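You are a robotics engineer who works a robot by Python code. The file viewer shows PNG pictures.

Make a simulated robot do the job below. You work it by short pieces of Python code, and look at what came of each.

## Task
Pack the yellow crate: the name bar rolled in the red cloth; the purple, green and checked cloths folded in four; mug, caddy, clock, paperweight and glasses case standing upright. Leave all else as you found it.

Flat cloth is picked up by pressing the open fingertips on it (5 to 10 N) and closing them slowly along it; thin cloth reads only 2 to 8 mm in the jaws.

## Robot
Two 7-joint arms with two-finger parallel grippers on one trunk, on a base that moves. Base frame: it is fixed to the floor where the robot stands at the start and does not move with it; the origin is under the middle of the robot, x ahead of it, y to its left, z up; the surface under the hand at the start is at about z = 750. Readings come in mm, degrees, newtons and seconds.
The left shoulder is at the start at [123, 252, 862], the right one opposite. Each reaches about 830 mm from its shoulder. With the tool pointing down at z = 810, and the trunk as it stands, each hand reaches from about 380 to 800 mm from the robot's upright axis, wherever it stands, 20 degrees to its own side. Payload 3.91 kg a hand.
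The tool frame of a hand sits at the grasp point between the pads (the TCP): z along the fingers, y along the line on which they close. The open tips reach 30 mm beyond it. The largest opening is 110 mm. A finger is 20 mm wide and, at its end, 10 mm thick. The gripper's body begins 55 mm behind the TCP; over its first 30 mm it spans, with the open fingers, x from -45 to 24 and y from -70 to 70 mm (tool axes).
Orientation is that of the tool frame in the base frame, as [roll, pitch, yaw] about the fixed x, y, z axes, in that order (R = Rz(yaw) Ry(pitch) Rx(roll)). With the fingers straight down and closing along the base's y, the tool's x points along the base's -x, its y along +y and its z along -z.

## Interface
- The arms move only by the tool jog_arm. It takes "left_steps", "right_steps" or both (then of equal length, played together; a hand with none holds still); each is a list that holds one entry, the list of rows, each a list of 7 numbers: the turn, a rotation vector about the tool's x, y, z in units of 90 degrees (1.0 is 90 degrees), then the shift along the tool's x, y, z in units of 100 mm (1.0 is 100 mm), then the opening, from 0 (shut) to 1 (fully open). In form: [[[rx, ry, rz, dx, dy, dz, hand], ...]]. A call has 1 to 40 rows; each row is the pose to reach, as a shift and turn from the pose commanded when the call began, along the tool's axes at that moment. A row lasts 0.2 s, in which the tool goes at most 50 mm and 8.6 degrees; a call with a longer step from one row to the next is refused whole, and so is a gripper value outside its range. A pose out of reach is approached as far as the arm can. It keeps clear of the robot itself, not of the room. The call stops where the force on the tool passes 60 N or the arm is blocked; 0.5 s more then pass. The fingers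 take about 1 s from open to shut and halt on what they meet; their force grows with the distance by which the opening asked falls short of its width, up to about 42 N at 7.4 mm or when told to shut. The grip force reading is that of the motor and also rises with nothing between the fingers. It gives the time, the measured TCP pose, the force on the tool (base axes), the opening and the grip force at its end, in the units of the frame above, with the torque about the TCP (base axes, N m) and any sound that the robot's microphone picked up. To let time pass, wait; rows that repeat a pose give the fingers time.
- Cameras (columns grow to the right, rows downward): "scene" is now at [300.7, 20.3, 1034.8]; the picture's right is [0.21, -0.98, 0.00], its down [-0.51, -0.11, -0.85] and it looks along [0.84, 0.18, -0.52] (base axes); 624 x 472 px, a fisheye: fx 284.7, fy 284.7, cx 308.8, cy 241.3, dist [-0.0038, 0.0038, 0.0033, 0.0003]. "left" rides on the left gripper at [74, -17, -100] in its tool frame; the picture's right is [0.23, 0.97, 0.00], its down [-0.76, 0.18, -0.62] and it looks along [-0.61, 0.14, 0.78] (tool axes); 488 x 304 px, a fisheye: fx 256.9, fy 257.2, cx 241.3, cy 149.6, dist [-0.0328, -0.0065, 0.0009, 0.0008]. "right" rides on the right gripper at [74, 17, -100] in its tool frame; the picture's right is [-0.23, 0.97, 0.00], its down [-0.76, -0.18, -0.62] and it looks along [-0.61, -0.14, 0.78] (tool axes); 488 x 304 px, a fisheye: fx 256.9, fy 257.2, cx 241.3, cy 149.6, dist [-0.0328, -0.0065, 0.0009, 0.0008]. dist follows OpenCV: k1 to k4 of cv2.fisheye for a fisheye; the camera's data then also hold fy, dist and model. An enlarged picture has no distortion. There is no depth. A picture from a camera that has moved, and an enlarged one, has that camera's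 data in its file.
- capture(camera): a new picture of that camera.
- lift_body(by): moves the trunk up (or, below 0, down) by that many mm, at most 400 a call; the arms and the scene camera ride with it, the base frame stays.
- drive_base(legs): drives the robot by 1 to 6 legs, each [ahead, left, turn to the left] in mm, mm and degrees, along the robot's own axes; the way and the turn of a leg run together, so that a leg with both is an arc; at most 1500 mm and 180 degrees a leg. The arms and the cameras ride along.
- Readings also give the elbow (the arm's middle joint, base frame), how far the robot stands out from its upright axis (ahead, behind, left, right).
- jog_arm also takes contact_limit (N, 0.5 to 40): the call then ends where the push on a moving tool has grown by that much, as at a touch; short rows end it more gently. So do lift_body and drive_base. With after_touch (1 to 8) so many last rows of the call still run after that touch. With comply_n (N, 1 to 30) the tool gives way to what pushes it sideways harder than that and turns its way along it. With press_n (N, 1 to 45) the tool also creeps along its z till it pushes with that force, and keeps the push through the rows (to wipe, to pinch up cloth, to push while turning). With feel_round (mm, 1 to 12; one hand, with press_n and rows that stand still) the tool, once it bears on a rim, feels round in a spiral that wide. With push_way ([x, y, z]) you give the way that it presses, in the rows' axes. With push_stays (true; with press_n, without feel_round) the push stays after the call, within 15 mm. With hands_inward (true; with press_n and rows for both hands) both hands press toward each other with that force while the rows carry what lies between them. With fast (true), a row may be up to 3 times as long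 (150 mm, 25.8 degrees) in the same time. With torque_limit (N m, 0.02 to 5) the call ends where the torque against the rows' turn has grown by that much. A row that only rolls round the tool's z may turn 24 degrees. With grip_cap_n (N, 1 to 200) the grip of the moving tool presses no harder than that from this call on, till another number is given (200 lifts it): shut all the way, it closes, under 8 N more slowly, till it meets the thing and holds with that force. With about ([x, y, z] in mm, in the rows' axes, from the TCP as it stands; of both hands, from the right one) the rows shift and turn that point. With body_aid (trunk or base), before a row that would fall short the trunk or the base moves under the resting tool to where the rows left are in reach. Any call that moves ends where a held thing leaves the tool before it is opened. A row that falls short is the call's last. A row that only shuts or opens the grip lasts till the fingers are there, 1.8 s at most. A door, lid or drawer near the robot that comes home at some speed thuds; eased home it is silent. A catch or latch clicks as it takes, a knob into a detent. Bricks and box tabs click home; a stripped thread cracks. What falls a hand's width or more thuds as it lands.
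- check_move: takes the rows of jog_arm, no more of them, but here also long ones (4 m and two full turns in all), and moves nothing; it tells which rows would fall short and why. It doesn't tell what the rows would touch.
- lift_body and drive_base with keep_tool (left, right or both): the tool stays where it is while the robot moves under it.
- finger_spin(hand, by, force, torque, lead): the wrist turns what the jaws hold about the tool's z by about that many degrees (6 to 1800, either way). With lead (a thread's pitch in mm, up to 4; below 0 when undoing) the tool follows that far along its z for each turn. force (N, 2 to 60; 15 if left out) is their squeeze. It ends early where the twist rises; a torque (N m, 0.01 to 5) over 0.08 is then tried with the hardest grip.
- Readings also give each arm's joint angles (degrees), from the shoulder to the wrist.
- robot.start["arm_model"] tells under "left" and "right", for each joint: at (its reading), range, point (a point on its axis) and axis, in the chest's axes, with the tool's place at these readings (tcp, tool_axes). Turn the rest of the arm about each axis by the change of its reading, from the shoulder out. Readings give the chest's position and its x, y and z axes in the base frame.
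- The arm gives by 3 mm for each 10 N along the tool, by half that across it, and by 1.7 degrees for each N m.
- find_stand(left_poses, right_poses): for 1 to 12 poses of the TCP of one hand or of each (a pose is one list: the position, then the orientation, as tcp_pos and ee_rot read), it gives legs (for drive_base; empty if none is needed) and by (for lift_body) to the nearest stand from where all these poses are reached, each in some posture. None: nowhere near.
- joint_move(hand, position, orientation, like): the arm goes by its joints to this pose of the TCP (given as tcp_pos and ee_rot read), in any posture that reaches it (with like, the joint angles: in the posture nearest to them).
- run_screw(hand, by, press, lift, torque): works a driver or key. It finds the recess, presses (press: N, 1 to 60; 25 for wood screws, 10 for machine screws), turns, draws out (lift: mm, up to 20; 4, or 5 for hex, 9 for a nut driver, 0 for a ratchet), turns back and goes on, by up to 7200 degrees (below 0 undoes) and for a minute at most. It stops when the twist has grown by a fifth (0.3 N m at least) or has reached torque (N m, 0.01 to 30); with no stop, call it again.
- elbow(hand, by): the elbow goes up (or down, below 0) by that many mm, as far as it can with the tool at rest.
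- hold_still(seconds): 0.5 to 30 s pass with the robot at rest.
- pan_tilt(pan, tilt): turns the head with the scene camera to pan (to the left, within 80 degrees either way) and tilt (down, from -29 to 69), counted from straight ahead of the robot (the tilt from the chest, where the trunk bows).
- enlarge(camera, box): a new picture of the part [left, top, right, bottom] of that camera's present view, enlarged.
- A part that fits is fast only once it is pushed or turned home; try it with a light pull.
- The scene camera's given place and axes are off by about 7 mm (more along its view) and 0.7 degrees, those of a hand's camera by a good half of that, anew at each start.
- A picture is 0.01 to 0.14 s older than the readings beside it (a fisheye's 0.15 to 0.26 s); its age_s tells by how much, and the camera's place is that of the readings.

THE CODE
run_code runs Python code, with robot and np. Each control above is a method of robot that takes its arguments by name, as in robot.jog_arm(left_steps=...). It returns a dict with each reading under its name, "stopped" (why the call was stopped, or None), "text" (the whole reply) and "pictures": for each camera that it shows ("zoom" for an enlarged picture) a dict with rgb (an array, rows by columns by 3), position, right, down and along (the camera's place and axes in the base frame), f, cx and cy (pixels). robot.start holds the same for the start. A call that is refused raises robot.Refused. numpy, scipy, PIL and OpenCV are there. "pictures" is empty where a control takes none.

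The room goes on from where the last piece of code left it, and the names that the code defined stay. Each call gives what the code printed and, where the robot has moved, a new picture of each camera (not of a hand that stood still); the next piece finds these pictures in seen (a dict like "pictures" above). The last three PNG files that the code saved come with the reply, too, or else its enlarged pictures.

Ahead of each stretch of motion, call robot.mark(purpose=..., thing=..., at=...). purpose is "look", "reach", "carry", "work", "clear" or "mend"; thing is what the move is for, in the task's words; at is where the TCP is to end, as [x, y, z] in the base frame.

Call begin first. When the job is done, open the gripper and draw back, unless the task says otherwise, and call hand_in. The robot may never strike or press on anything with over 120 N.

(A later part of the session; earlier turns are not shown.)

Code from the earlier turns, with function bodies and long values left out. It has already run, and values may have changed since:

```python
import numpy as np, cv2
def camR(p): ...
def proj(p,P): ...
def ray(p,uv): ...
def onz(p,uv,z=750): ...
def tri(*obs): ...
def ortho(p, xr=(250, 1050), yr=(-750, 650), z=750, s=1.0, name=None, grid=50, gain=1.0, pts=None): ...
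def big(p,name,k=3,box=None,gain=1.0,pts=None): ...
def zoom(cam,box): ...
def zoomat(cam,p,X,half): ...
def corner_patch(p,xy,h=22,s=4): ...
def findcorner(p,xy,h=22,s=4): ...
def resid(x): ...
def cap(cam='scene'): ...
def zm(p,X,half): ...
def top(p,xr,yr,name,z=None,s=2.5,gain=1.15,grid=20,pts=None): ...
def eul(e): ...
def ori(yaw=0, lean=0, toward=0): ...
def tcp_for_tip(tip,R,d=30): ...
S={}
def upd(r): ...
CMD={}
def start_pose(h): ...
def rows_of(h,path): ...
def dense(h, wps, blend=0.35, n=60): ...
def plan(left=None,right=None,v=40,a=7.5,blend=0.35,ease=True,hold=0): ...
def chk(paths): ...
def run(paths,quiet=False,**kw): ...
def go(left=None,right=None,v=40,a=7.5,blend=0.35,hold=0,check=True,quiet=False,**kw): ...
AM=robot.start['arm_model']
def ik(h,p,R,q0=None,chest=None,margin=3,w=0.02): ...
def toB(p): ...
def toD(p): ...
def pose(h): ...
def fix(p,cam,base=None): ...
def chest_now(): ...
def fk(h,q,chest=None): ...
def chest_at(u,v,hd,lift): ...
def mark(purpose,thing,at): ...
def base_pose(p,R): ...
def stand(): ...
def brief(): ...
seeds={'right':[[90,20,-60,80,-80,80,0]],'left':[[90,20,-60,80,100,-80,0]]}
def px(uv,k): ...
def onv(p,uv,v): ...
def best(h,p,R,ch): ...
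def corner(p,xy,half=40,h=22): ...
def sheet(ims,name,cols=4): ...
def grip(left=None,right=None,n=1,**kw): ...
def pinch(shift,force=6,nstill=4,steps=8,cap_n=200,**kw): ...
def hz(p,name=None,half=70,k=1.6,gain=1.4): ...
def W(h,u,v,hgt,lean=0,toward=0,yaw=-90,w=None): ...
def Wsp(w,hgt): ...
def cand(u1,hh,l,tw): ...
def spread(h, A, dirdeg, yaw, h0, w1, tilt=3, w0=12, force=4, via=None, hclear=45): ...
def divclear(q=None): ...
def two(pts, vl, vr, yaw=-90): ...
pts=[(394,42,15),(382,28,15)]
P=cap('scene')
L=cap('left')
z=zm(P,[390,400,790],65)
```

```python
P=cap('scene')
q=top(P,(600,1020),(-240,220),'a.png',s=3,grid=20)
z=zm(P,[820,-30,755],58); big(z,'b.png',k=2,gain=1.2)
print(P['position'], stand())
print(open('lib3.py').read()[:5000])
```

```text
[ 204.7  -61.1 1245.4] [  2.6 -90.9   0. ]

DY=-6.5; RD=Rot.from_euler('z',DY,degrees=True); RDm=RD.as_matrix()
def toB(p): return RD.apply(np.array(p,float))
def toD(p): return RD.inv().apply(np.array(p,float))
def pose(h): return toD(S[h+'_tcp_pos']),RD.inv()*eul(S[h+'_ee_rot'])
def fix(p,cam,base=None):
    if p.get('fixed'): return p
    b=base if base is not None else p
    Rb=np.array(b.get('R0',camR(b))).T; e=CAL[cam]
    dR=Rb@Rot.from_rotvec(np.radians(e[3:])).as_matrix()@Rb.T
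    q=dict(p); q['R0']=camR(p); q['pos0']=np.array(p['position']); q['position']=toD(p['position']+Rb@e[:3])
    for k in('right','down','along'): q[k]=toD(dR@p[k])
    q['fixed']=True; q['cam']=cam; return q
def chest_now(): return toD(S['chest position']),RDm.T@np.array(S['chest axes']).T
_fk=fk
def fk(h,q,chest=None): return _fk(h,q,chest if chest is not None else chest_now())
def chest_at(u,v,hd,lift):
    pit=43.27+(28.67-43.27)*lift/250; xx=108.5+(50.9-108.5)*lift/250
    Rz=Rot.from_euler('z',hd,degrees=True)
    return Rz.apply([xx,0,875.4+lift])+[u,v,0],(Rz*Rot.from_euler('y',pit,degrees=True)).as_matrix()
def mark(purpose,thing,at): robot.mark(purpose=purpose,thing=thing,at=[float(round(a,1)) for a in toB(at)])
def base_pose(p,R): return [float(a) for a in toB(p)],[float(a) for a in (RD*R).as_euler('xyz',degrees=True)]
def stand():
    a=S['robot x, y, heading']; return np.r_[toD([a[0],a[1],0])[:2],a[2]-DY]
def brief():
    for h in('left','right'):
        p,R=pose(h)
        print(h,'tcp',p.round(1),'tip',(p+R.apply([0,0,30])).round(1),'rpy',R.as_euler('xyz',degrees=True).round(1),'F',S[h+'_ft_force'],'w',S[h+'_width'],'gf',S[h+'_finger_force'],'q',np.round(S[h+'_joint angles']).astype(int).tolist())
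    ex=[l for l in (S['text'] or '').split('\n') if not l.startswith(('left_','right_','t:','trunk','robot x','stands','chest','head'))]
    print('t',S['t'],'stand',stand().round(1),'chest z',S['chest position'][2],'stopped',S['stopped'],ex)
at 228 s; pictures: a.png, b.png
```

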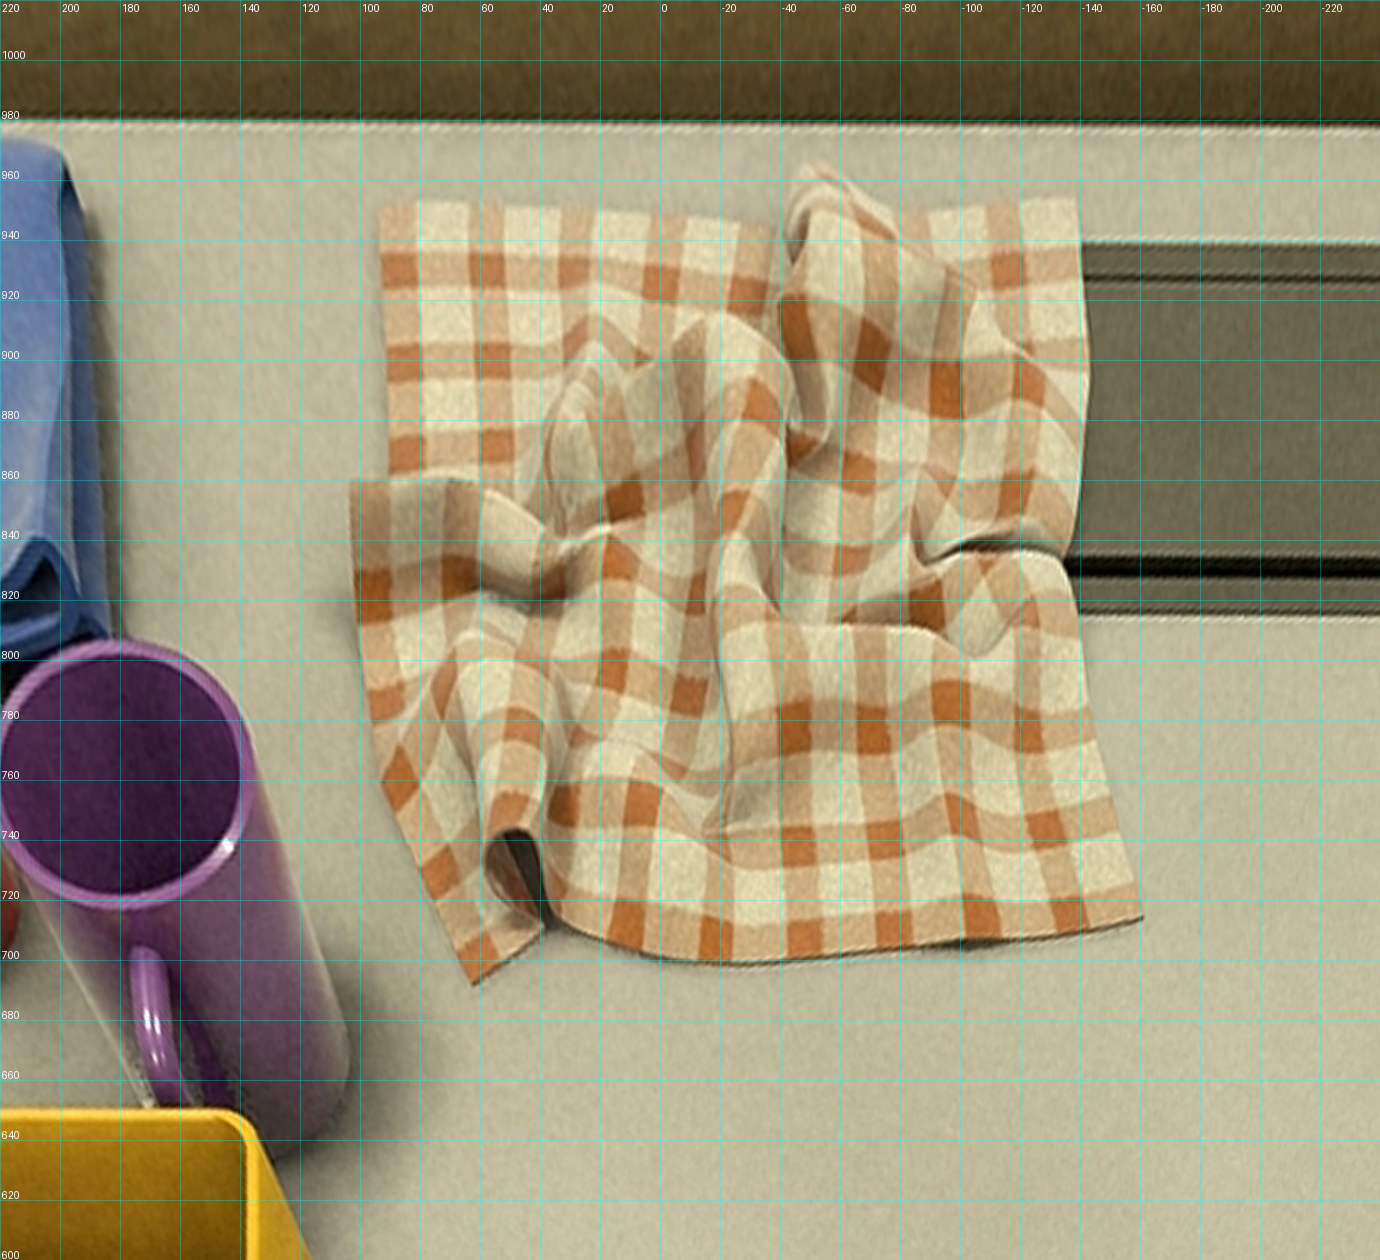

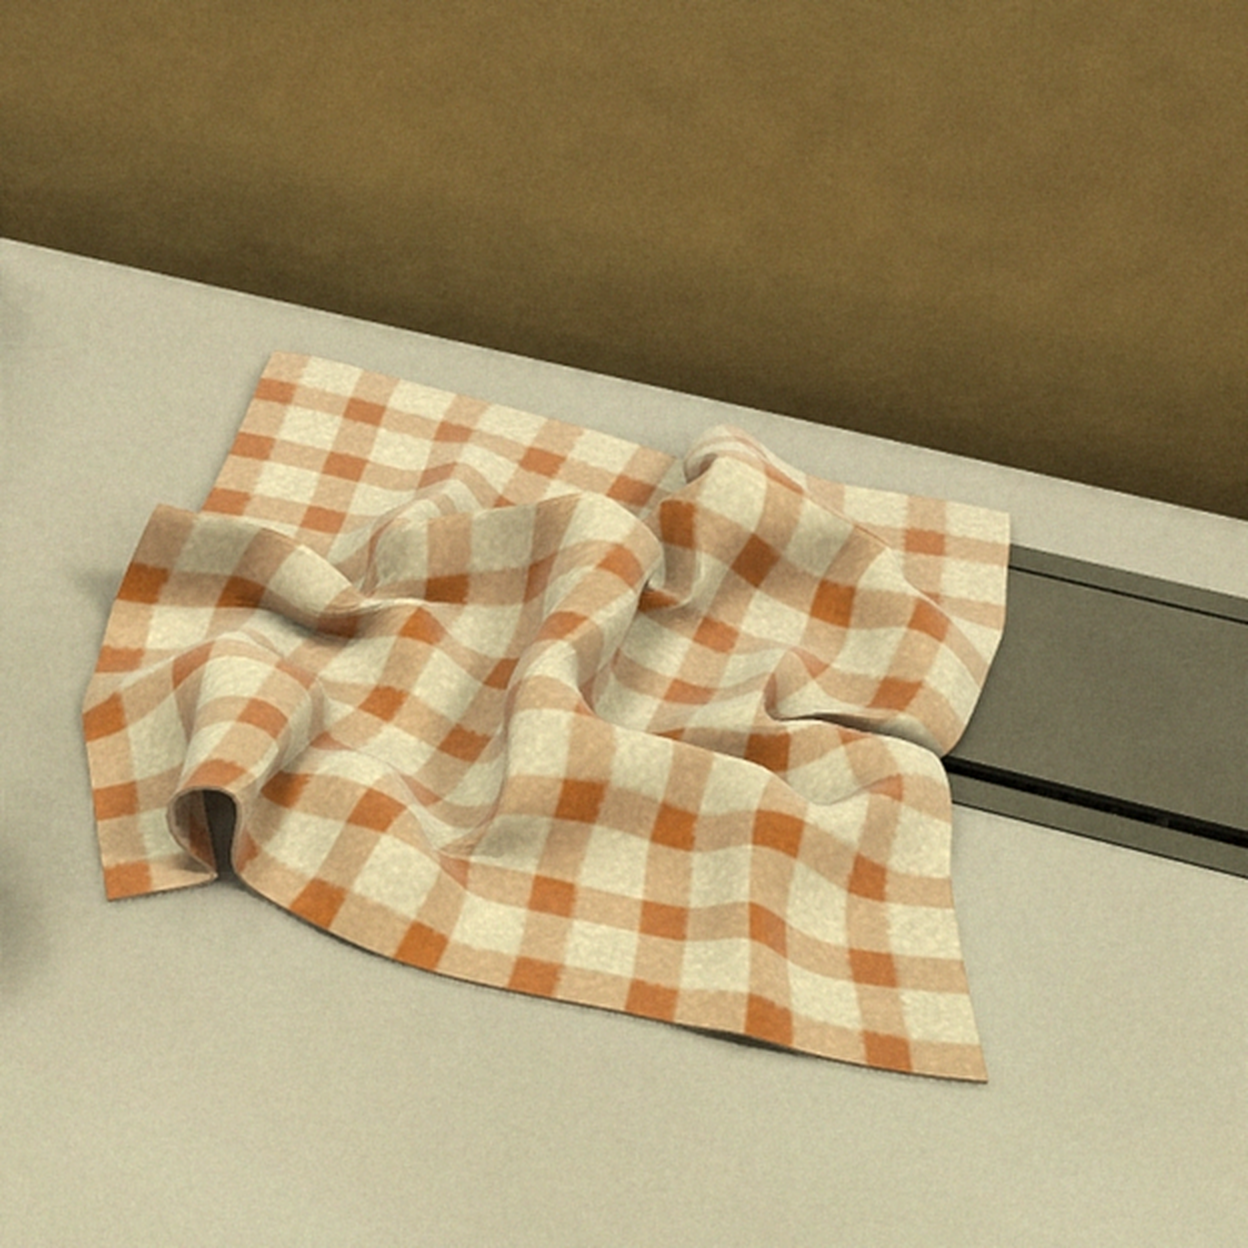

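```python
st=stand()
T={'Lp':('left',W('left',716,68,0,yaw=-66)),'Lp+':('left',W('left',716,68,50,yaw=-66)),'Rp':('right',W('right',736,-132,0,yaw=-78)),'Rp+':('right',W('right',736,-132,50,yaw=-78)),
 'Lh':('left',W('left',560,60,285)),'Rh':('right',W('right',560,-207,285)),'Ll':('left',W('left',400,60,110)),'Rl':('right',W('right',400,-207,110)),
 'Lc':('left',W('left',388,335,265,yaw=0))}
for lift in (220,160,120,90,60,30):
    ch=chest_at(st[0],st[1],0,lift); o=[]
    for k,(h,w) in T.items():
        q,e=best(h,w[0],w[1],ch); o.append(f"{k}:{e:.0f}/{q[3]:.0f}")
    print(lift,' '.join(o))
print(AM['left']['range'])
print(robot.find_stand(left_poses=[sum(base_pose(*T['Lp'][1][:2]),[])],right_poses=[sum(base_pose(*T['Rp'][1][:2]),[])])['text'])
```

```text
220 Lp:9/11 Lp+:4/11 Rp:42/11 Rp+:37/11 Lh:0/82 Rh:0/79 Ll:0/127 Rl:0/125 Lc:0/117
160 Lp:0/29 Lp+:0/32 Rp:27/11 Rp+:26/11 Lh:0/79 Rh:0/76 Ll:0/129 Rl:0/126 Lc:21/115
120 Lp:0/39 Lp+:0/38 Rp:20/11 Rp+:21/11 Lh:0/75 Rh:0/72 Ll:0/129 Rl:0/126 Lc:45/114
90 Lp:0/43 Lp+:0/41 Rp:16/11 Rp+:18/11 Lh:0/71 Rh:0/68 Ll:0/128 Rl:0/125 Lc:63/112
60 Lp:0/46 Lp+:0/42 Rp:12/11 Rp+:17/11 Lh:8/69 Rh:7/65 Ll:0/126 Rl:0/123 Lc:80/111
30 Lp:0/48 Lp+:0/43 Rp:10/11 Rp+:16/11 Lh:30/71 Rh:29/67 Ll:0/124 Rl:0/121 Lc:96/110
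[[-66.0, 170.0], [-23.0, 147.0], [-147.0, 147.0], [2.0, 144.0], [-164.0, 164.0], [-115.0, 115.0], [-172.0, 172.0]]
legs: [[225.0, -75.0, 0.0]]
by: 0.0
at 228 s; pictures: scene
```

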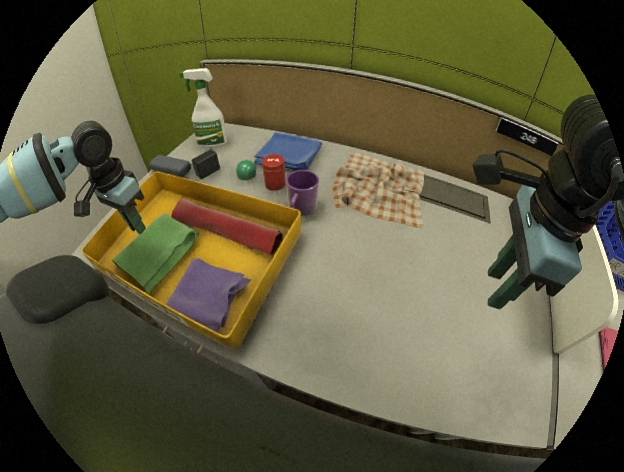

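```python
for (su,sv,hd) in [(2,-30,0),(2,0,0),(2,-60,6),(2,-90,10),(25,-30,0),(25,-60,0)]:
  for lift in (120,80):
    ch=chest_at(su,sv,hd,lift); o=[]
    for k,(h,w) in T.items():
        if k=='Lc': continue
        q,e=best(h,w[0],w[1],ch); o.append(f"{k}:{e:.0f}/{q[3]:.0f}")
    print(su,sv,hd,lift,' '.join(o))
print({k:v for k,v in robot.start.items() if k in('stands out','trunk travel left (down, up)','chest position')})
```

```text
2 -30 0 120 Lp:0/27 Lp+:0/26 Rp:8/11 Rp+:9/11 Lh:0/70 Rh:0/76 Ll:0/124 Rl:0/130
2 -30 0 80 Lp:0/35 Lp+:0/31 Rp:3/11 Rp+:6/11 Lh:0/64 Rh:0/70 Ll:0/122 Rl:0/128
2 0 0 120 Lp:1/11 Lp+:2/11 Rp:4/11 Rp+:5/11 Lh:0/66 Rh:0/77 Ll:0/121 Rl:0/131
2 0 0 80 Lp:0/27 Lp+:0/21 Rp:0/21 Rp+:1/11 Lh:0/61 Rh:2/72 Ll:0/119 Rl:0/129
2 -60 6 120 Lp:11/11 Lp+:11/11 Rp:0/30 Rp+:0/28 Lh:0/63 Rh:0/82 Ll:0/121 Rl:0/134
2 -60 6 80 Lp:5/11 Lp+:8/11 Rp:0/37 Rp+:0/33 Lh:0/58 Rh:3/77 Ll:0/119 Rl:0/132
2 -90 10 120 Lp:21/11 Lp+:21/11 Rp:0/38 Rp+:0/37 Lh:0/59 Rh:0/84 Ll:0/119 Rl:0/135
2 -90 10 80 Lp:15/11 Lp+:18/11 Rp:0/44 Rp+:0/41 Lh:0/53 Rh:5/81 Ll:0/118 Rl:0/133
25 -30 0 120 Lp:0/45 Lp+:0/45 Rp:0/32 Rp+:0/30 Lh:0/76 Rh:0/82 Ll:0/128 Rl:0/134
25 -30 0 80 Lp:0/50 Lp+:0/47 Rp:0/38 Rp+:0/35 Lh:0/71 Rh:0/77 Ll:0/126 Rl:0/132
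25 -60 0 120 Lp:0/49 Lp+:0/49 Rp:0/22 Rp+:0/19 Lh:0/79 Rh:0/80 Ll:0/131 Rl:0/132
25 -60 0 80 Lp:0/53 Lp+:0/51 Rp:0/32 Rp+:0/26 Lh:0/74 Rh:0/75 Ll:0/129 Rl:0/131
{'trunk travel left (down, up)': [-128.0, 386.0], 'stands out': [500.0, 320.0, 620.0, 410.0], 'chest position': [108.5, 0.1, 875.4]}
at 228 s; pictures: none, as the robot has not moved
```

```python
res=[]
for sv in (-90,-50,-10):
  for hd in (0,2,4,6):
    for lift in (80,40,10):
        ch=chest_at(3,sv,hd,lift); o=[]
        for k in('Lp','Rp'):
            h,w=T[k]; q,e=ik(h,np.array(w[0]),w[1],q0=best(h,w[0],w[1],ch)[0] if False else seeds[h][0],chest=ch,w=0.003); 
            if e>0.5: q,e=best(h,w[0],w[1],ch)
            o.append(q[3]-5*e)
        res.append((min(o),sv,hd,lift,np.round(o)))
for r in sorted(res,key=lambda a:-a[0])[:12]: print(r)
```

```text
(np.float64(29.61904148011846), -50, 2, 10, array([38., 30.]))
(np.float64(29.602851572063685), -50, 4, 10, array([30., 38.]))
(np.float64(29.557214886136492), -10, 0, 10, array([38., 30.]))
(np.float64(28.99838776596613), -10, 2, 10, array([29., 38.]))
(np.float64(27.617723162931792), -90, 6, 10, array([28., 36.]))
(np.float64(27.271446601285408), -50, 2, 40, array([36., 27.]))
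(np.float64(27.159310327352593), -90, 4, 10, array([37., 27.]))
(np.float64(27.15806858346571), -10, 0, 40, array([36., 27.]))
(np.float64(27.091871773327107), -50, 4, 40, array([27., 36.]))
(np.float64(26.4504571005549), -10, 2, 40, array([26., 36.]))
(np.float64(24.69263458639525), -90, 6, 40, array([25., 35.]))
(np.float64(24.429827846223894), -90, 4, 40, array([35., 24.]))
at 228 s; pictures: none, as the robot has not moved
```

```python
mark('reach','checked cloth',W('left',716,68,3,yaw=-66)[0])
r=upd(robot.drive_base(legs=[[0,0,5]])); CMD.clear(); brief()
go(left=[W('left',470,300,190,yaw=-25,w=25),W('left',640,66,225,yaw=-66,w=32)],right=[W('right',540,-165,220,yaw=-85,w=33),W('right',640,-135,225,yaw=-78,w=32)],v=46)
r=upd(robot.lift_body(by=-160)); CMD.clear(); brief()
P=cap('scene'); L=cap('left'); Rr=cap('right')
big(P,'a.png',k=2)
```

```text
left tcp [344.7 445.9 868.7] tip [344.9 444.3 838.7] rpy [-177.     0.  -174.7] F [0.0, 0.4, 0.5] w 13.7 gf 0.1 q [116, 92, -91, 111, 91, -84, 19]
right tcp [ 433.3 -183.   999.8] tip [ 433.3 -183.1  969.8] rpy [-179.9    0.2   95.2] F [-0.2, 0.3, 0.1] w 34.7 gf 0.1 q [134, 37, -87, 117, -75, 95, -9]
t 228.9 stand [ -1.7 -94.5   5. ] chest z 1099.3 stopped None []
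left tcp [ 640.4   64.9 1005.2] tip [640.4  64.9 975.2] rpy [-180.     0.   113.8] F [0.2, 0.6, 0.6] w 32.0 gf 0.0 q [128, 8, -83, 48, 91, -101, -31]
right tcp [ 640.  -135.8 1010. ] tip [ 640.  -135.7  980. ] rpy [180.   -0.2 101.8] F [-0.3, -0.1, -0.1] w 32.0 gf 0.0 q [131, 13, -89, 57, -83, 98, -52]
t 232.2 stand [ -1.7 -94.5   4.9] chest z 1099.6 stopped None ["left joints allow a turn about the tool's z of: [140.0, -200.0]", "right joints allow a turn about the tool's z of: [220.0, -120.0]"]
left tcp [640.1  64.7 846.8] tip [640.   64.7 816.8] rpy [-179.8   -0.1  113.7] F [0.0, 0.3, 0.3] w 32.0 gf 0.0 q [124, 9, -57, 62, 68, -115, -25]
right tcp [ 639.1 -135.8  851.4] tip [ 639.2 -135.7  821.4] rpy [179.8  -0.2 102.1] F [-0.5, -0.2, -0.1] w 32.0 gf 0.1 q [135, 17, -79, 70, -90, 103, -44]
t 235.2 stand [ -1.8 -94.5   4.9] chest z 944.7 stopped None []
at 235 s; pictures: scene, right, left, a.png
```

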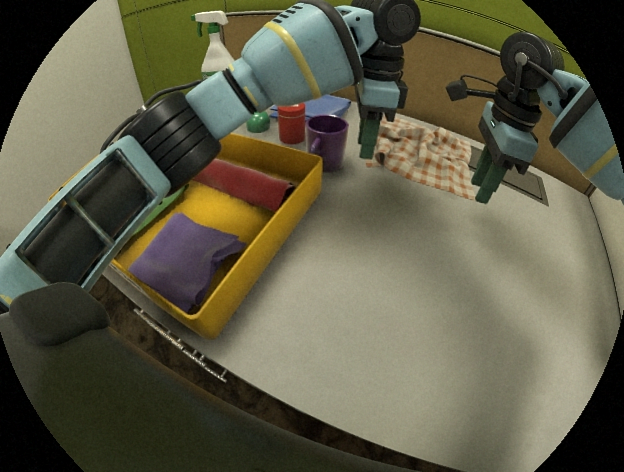

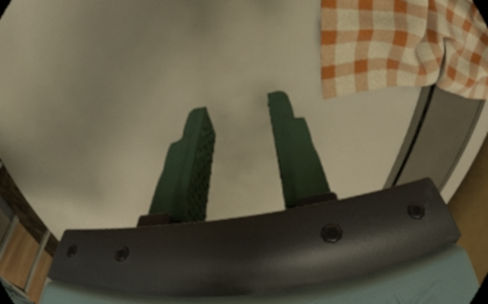

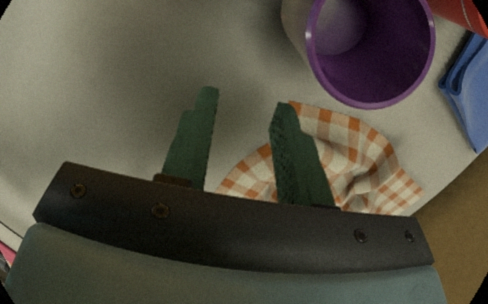

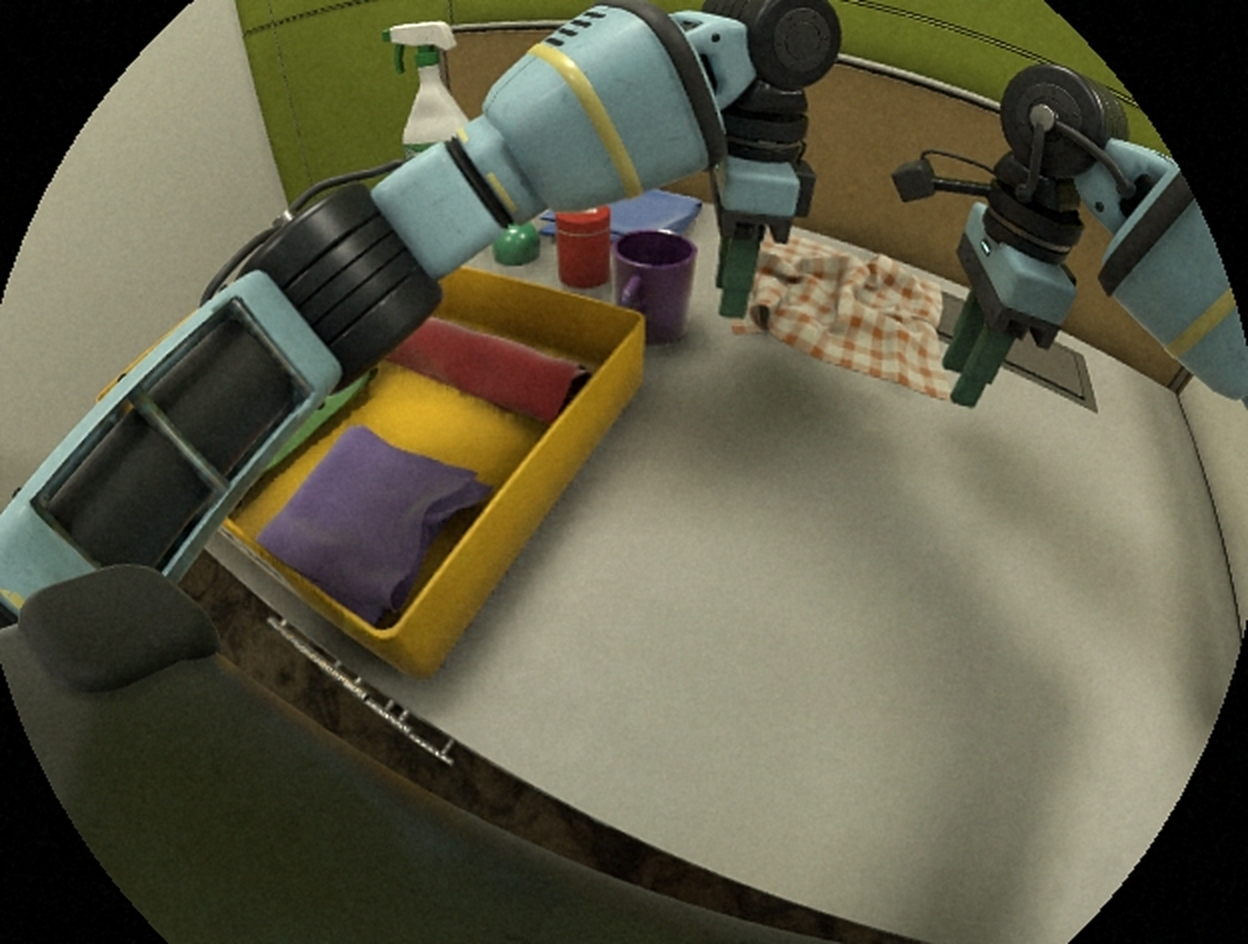

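```python
print(toD(S['left_elbow']),toD(S['right_elbow']))
top(L,(620,830),(-20,210),'a.png',z=751,s=4,grid=10)
top(Rr,(650,830),(-210,-30),'b.png',z=755.5,s=4,grid=10)
for h,k in(('left','Lp'),('right','Rp')):
    w=T[k][1]; q,e=ik(h,np.array(w[0]),w[1]); print(h,q.round(),e,[p.round() for p in fk(h,q)[2]][3])
z=zm(P,[700,60,800],70); big(z,'c.png',k=1.6,gain=1.2)
```

```text
[408.9 227.6 915.8] [ 455.2 -372.7  968.1]
left [130.  -9. -62.  11.  63. -96. -52.] 1.8149496919881742 [410. 118. 952.]
right [133.  -7. -84.  12. -95.  94. -78.] 1.127659707324562 [ 443. -231.  954.]
at 235 s; pictures: a.png, b.png, c.png
```

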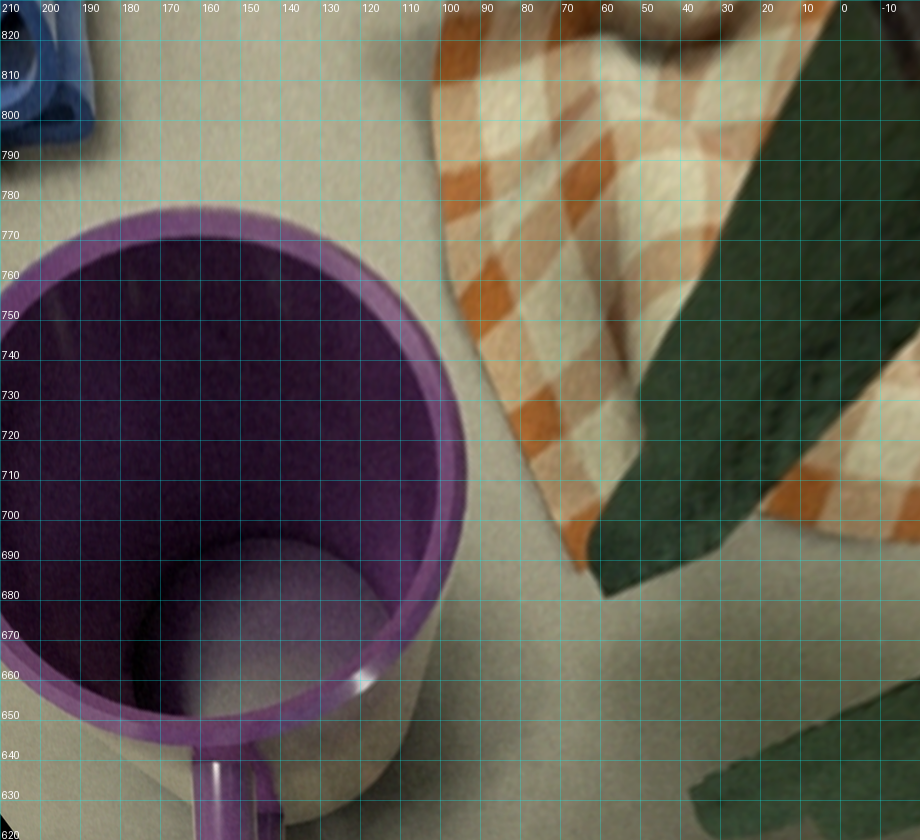

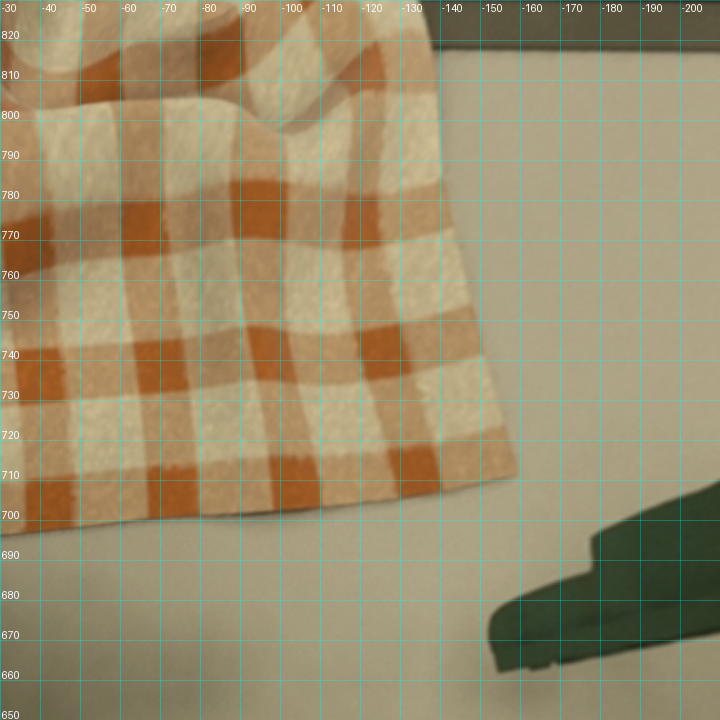

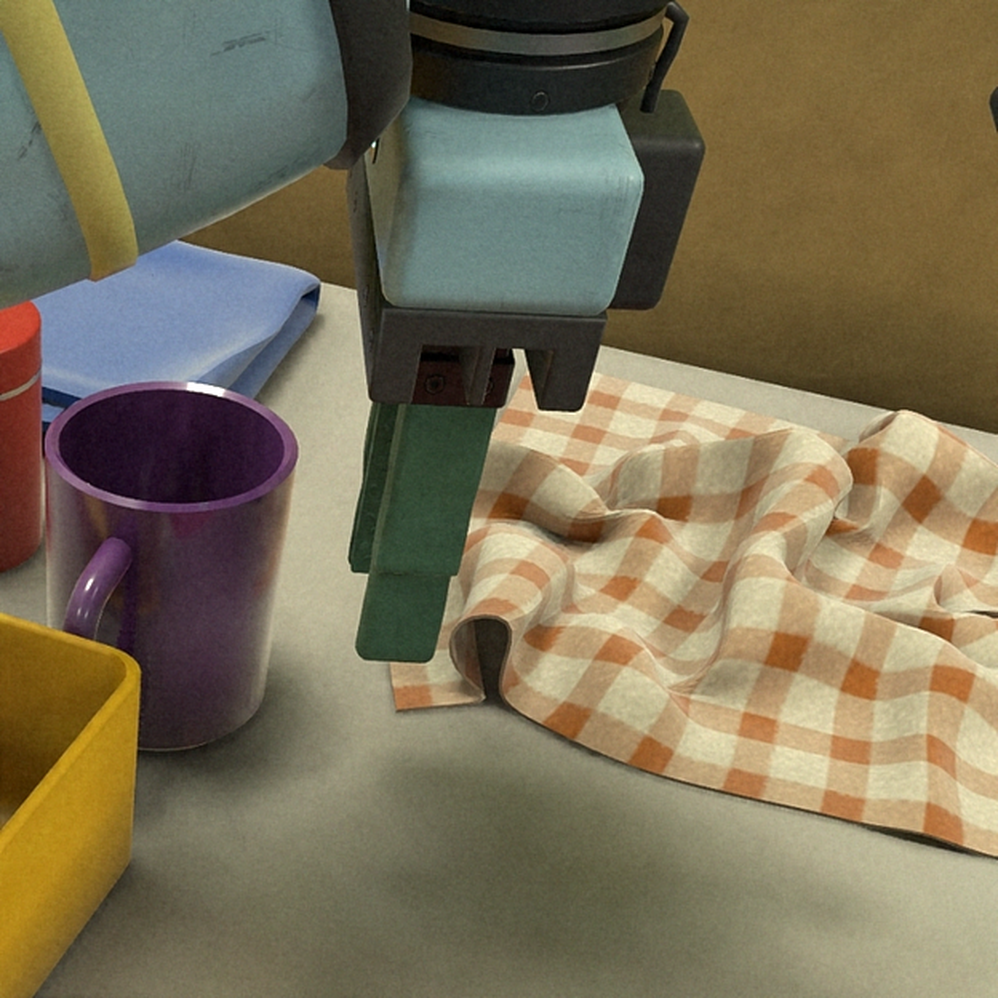

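```python
def pre(du=0):
    return dict(left=[W('left',700+du,64,42,yaw=-65,w=32),W('left',714+du,66.5,22,yaw=-65,w=32),W('left',714+du,66.5,3,yaw=-65,w=32)],
                right=[W('right',715+du,-135,42,yaw=-78,w=32),W('right',732+du,-134,22,yaw=-78,w=32),W('right',732+du,-134,3,yaw=-78,w=32)])
for du in(0,4,8): print(du,chk(plan(**pre(du),v=25)))
print(chest_now(), chest_at(-1.8,-94.5,4.9,69))
```

```text
0 every row is in reach
4 left hand would fall short: row 6, 7 (row 6: the arm is stretched; short by 12.0 mm and 0.0 degrees; the last pose is in reach with the trunk moved by -50.0 mm; with body_aid the robot looks for a place from which the rows are in reach)
right hand would fall short: row 6 (row 6: the arm is stretched; short by 6.0 mm and 0.0 degrees; the last pose is in reach with the trunk moved by -50.0 mm; with body_aid the robot looks for a place from which the rows are in reach)
8 left hand would fall short: row 5, 6, 7 (row 5: the arm is stretched; short by 6.0 mm and 0.0 degrees; the last pose is in reach with the trunk moved by -50.0 mm; with body_aid the robot looks for a place from which the rows are in reach)
right hand would fall short: row 6, 7 (row 6: the arm is stretched; short by 22.0 mm and 0.0 degrees; the last pose is in reach with the trunk moved by -50.0 mm; with body_aid the robot looks for a place from which the rows are in reach)
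(array([ 87.1, -82.8, 944.7]), array([[ 0.8, -0.1,  0.6],
       [ 0.1,  1. ,  0.1],
       [-0.6,  0. ,  0.8]])) (array([ 90.5, -86.6, 944.4]), array([[ 0.8, -0.1,  0.6],
       [ 0.1,  1. ,  0.1],
       [-0.6, -0. ,  0.8]]))
at 235 s; pictures: scene
```

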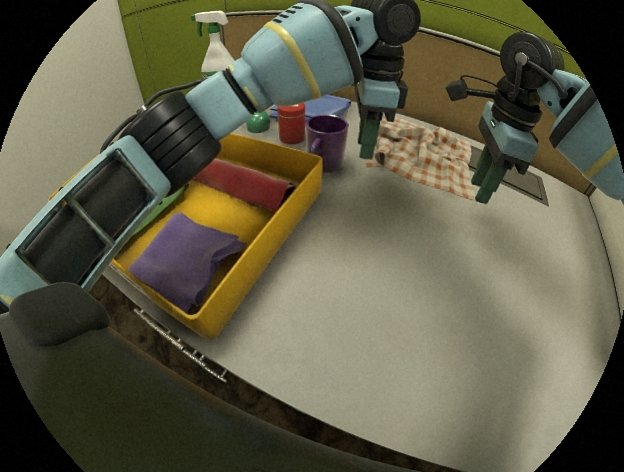

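```python
r=upd(robot.drive_base(legs=[[20,0,0]])); CMD.clear(); brief()
L=cap('left'); Rr=cap('right')
top(L,(620,830),(-20,210),'a.png',z=751,s=4,grid=10)
top(Rr,(650,830),(-210,-30),'b.png',z=755.5,s=4,grid=10)
for du in(0,8,14): print(du,chk(plan(**pre(du),v=25))[:200])
```

```text
left tcp [660.7  67.5 844.8] tip [660.5  67.6 814.8] rpy [-179.7   -0.2  113.8] F [0.0, 0.1, 0.3] w 32.0 gf 0.0 q [124, 9, -57, 62, 68, -115, -25]
right tcp [ 660.7 -132.8  849.7] tip [ 660.7 -132.6  819.7] rpy [179.9  -0.2 102.1] F [-0.1, -0.2, -0.2] w 32.0 gf 0.1 q [135, 17, -79, 69, -90, 103, -44]
t 236.2 stand [ 20.1 -91.5   5.2] chest z 944.5 stopped None []
0 every row is in reach
8 every row is in reach
14 every row is in reach
at 236 s; pictures: scene, right, left, a.png, b.png
```

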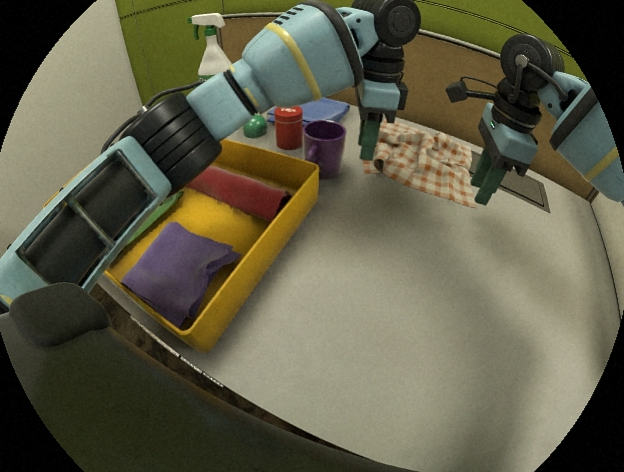

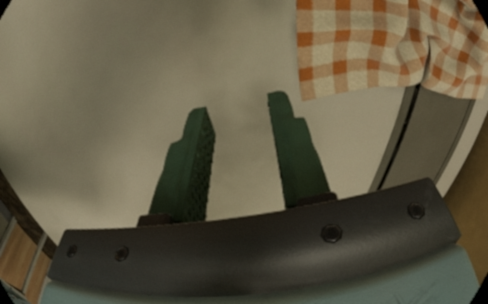

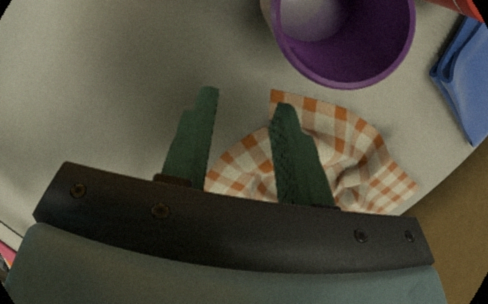

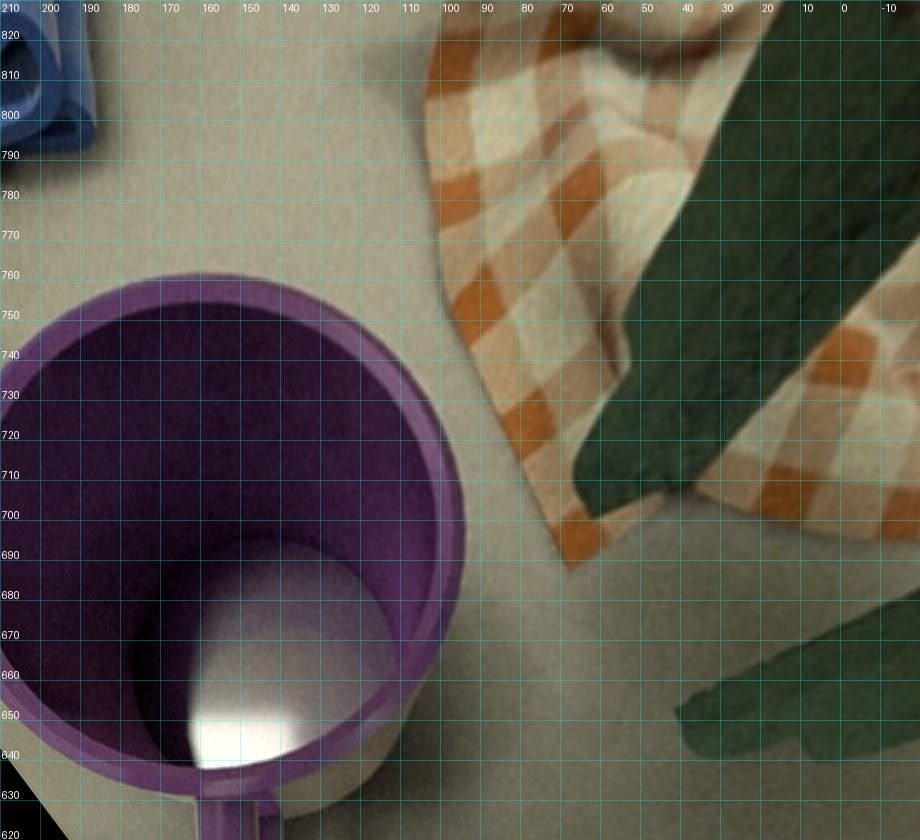

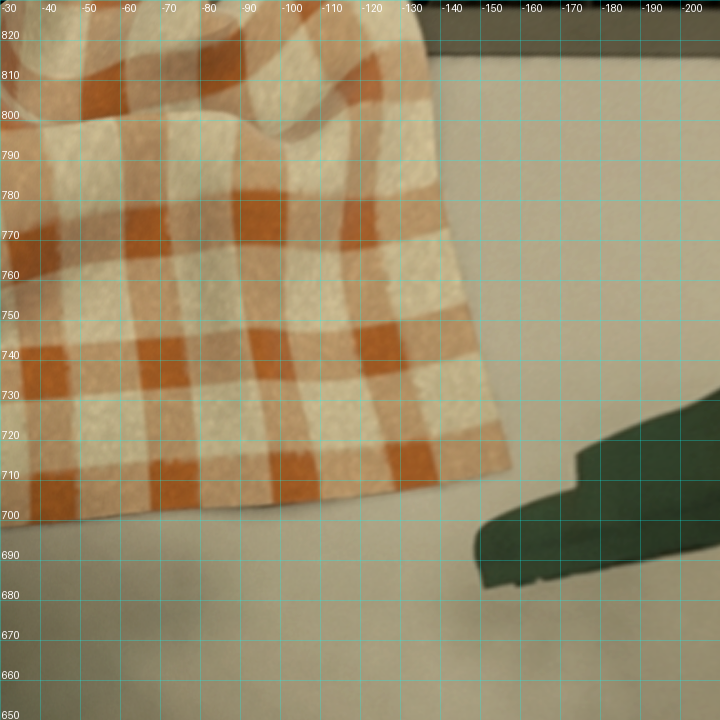

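```python
mark('reach','checked cloth',W('left',716,68.5,3,yaw=-64)[0])
go(left=[W('left',700,69,46,yaw=-64,w=32),W('left',716,70,28,yaw=-64,w=32),W('left',716,69,9,yaw=-64,w=32)],
   right=[W('right',715,-133,46,yaw=-78,w=32),W('right',734,-133,28,yaw=-78,w=32),W('right',734,-133,9,yaw=-78,w=32)],v=22)
P=cap('scene'); L=cap('left'); Rr=cap('right')
sheet([hz(L),hz(Rr)],'a.png')
z=zm(P,[700,80,800],60); big(z,'c.png',k=1.6,gain=1.2)
print(toD(S['left_elbow']),toD(S['right_elbow']))
```

```text
left tcp [715.7  68.9 790.5] tip [715.8  69.  760.5] rpy [179.8  -0.2 115.9] F [-0.2, 0.0, 0.4] w 32.0 gf 0.2 q [127, 2, -67, 37, 70, -102, -36]
right tcp [ 733.5 -132.2  795.3] tip [ 733.6 -132.3  765.3] rpy [179.9   0.2 102.1] F [-0.3, 0.0, 0.2] w 32.0 gf 0.1 q [132, 6, -82, 40, -94, 97, -63]
t 237.8 stand [ 20.2 -91.5   5.2] chest z 944.3 stopped None ["left joints allow a turn about the tool's z of: [130.0, -210.0]", "right joints allow a turn about the tool's z of: [230.0, -110.0]"]
[434.  184.3 928.9] [ 478.1 -302.8  949.9]
at 238 s; pictures: scene, right, left, a.png, c.png
```

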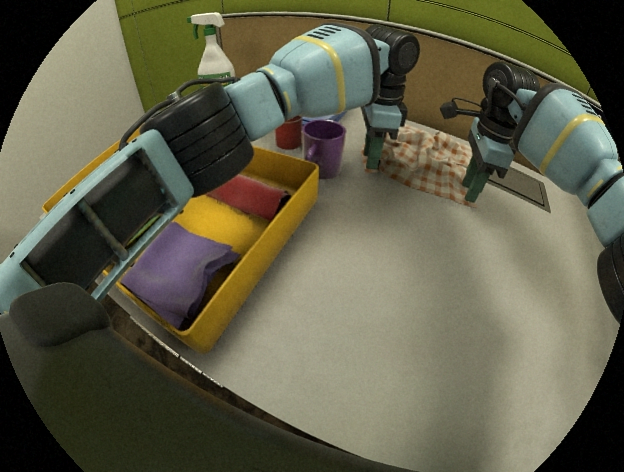

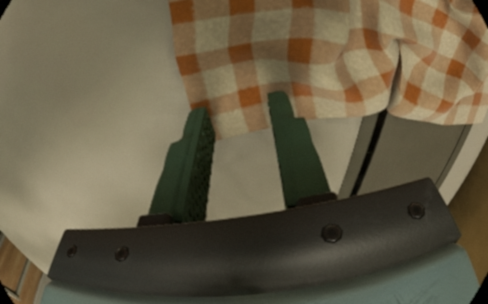

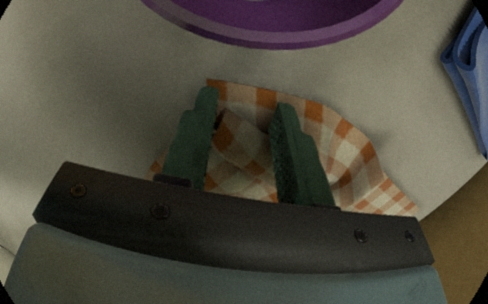

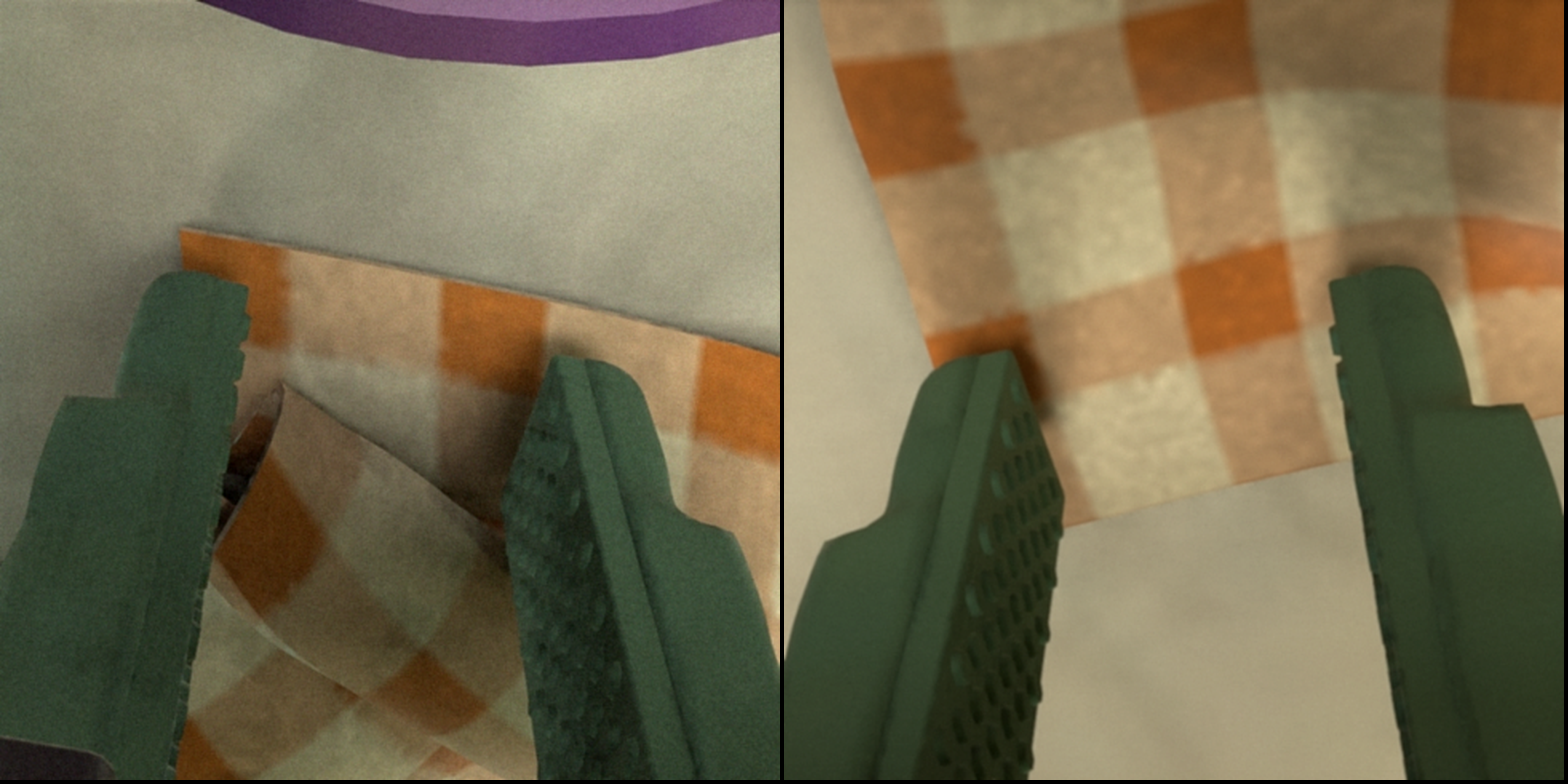

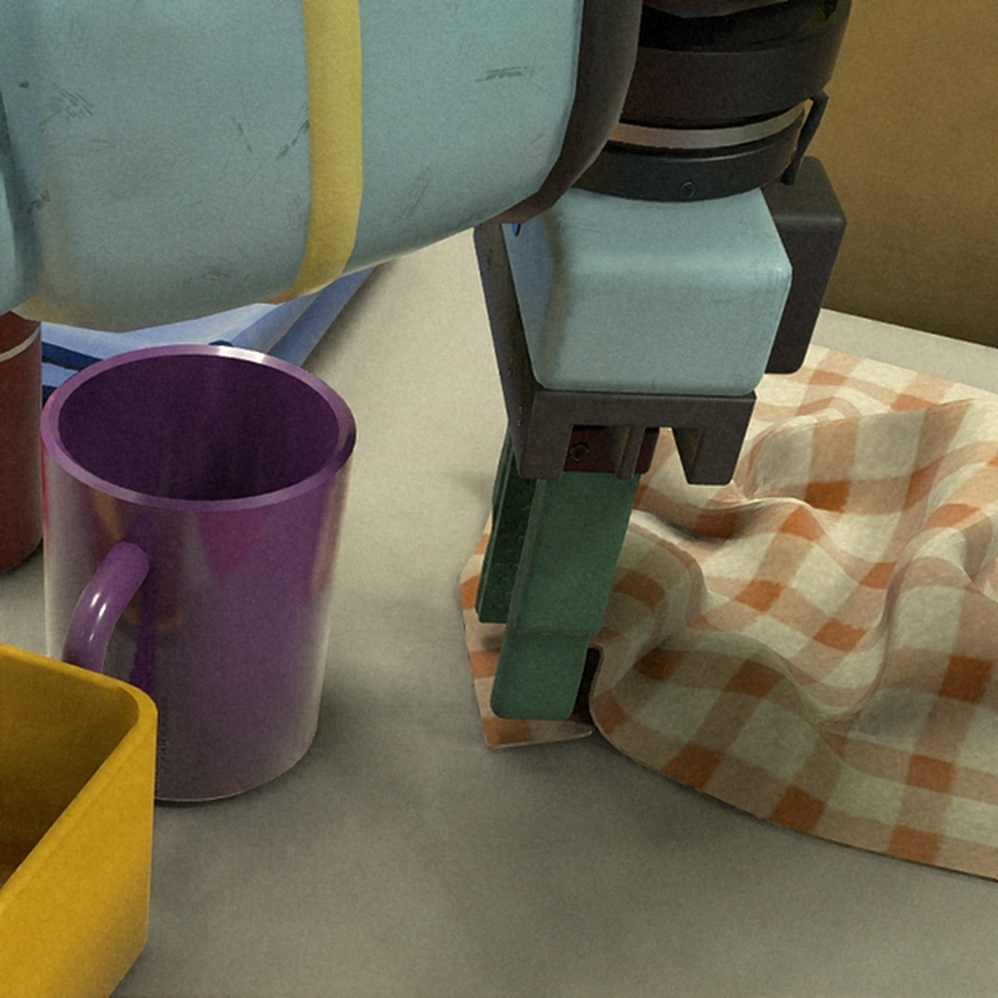

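```python
al=np.array([np.cos(np.radians(26)),np.sin(np.radians(26)),0]); ll=np.array([-al[1],al[0],0])
ar=np.array([np.cos(np.radians(12)),np.sin(np.radians(12)),0])
c=np.array([716,69,0])+5*ll+2*al
mark('work','checked cloth',W('left',c[0],c[1],0,yaw=-64)[0])
go(left=[W('left',c[0],c[1],7,yaw=-64),W('left',c[0],c[1],2,yaw=-64)],right=[W('right',734,-133,6,yaw=-78),W('right',734,-133,2,yaw=-78)],v=8,quiet=True)
pl,Rl=start_pose('left'); pr,Rq=start_pose('right'); PP={'left':[],'right':[]}
for s,cl in [(0,0)]*4+[(4,0),(8,0),(12,0),(14,0)]+[(14,(i+1)/8) for i in range(8)]+[(14,1)]*2:
    PP['left'].append((pl+ll*s+al*9*cl,Rl,32*(1-cl))); PP['right'].append((pr+ar*9*cl,Rq,32*(1-cl)))
run(PP,press_n=6,grip_cap_n=200)
P=cap('scene'); L=cap('left'); Rr=cap('right')
sheet([hz(L),hz(Rr)],'a.png')
z=zm(P,[720,-20,780],70); big(z,'c.png',k=1.6,gain=1.2)
```

```text
left tcp [716.2  89.8 782.4] tip [716.3  89.8 752.4] rpy [179.8   0.  115.8] F [-1.1, -0.4, 5.7] w 0.0 gf 3.0 q [126, 4, -66, 39, 69, -101, -38]
right tcp [ 741.  -131.3  788.1] tip [ 741.2 -131.3  758.1] rpy [179.7   0.2 102.2] F [-1.4, -0.7, 6.8] w 2.3 gf 23.2 q [132, 3, -83, 34, -95, 96, -66]
t 242.5 stand [ 20.2 -91.5   5.2] chest z 944.5 stopped None ["left joints allow a turn about the tool's z of: [130.0, -210.0]", "right joints allow a turn about the tool's z of: [240.0, -100.0]"]
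at 243 s; pictures: scene, right, left, a.png, c.png
```

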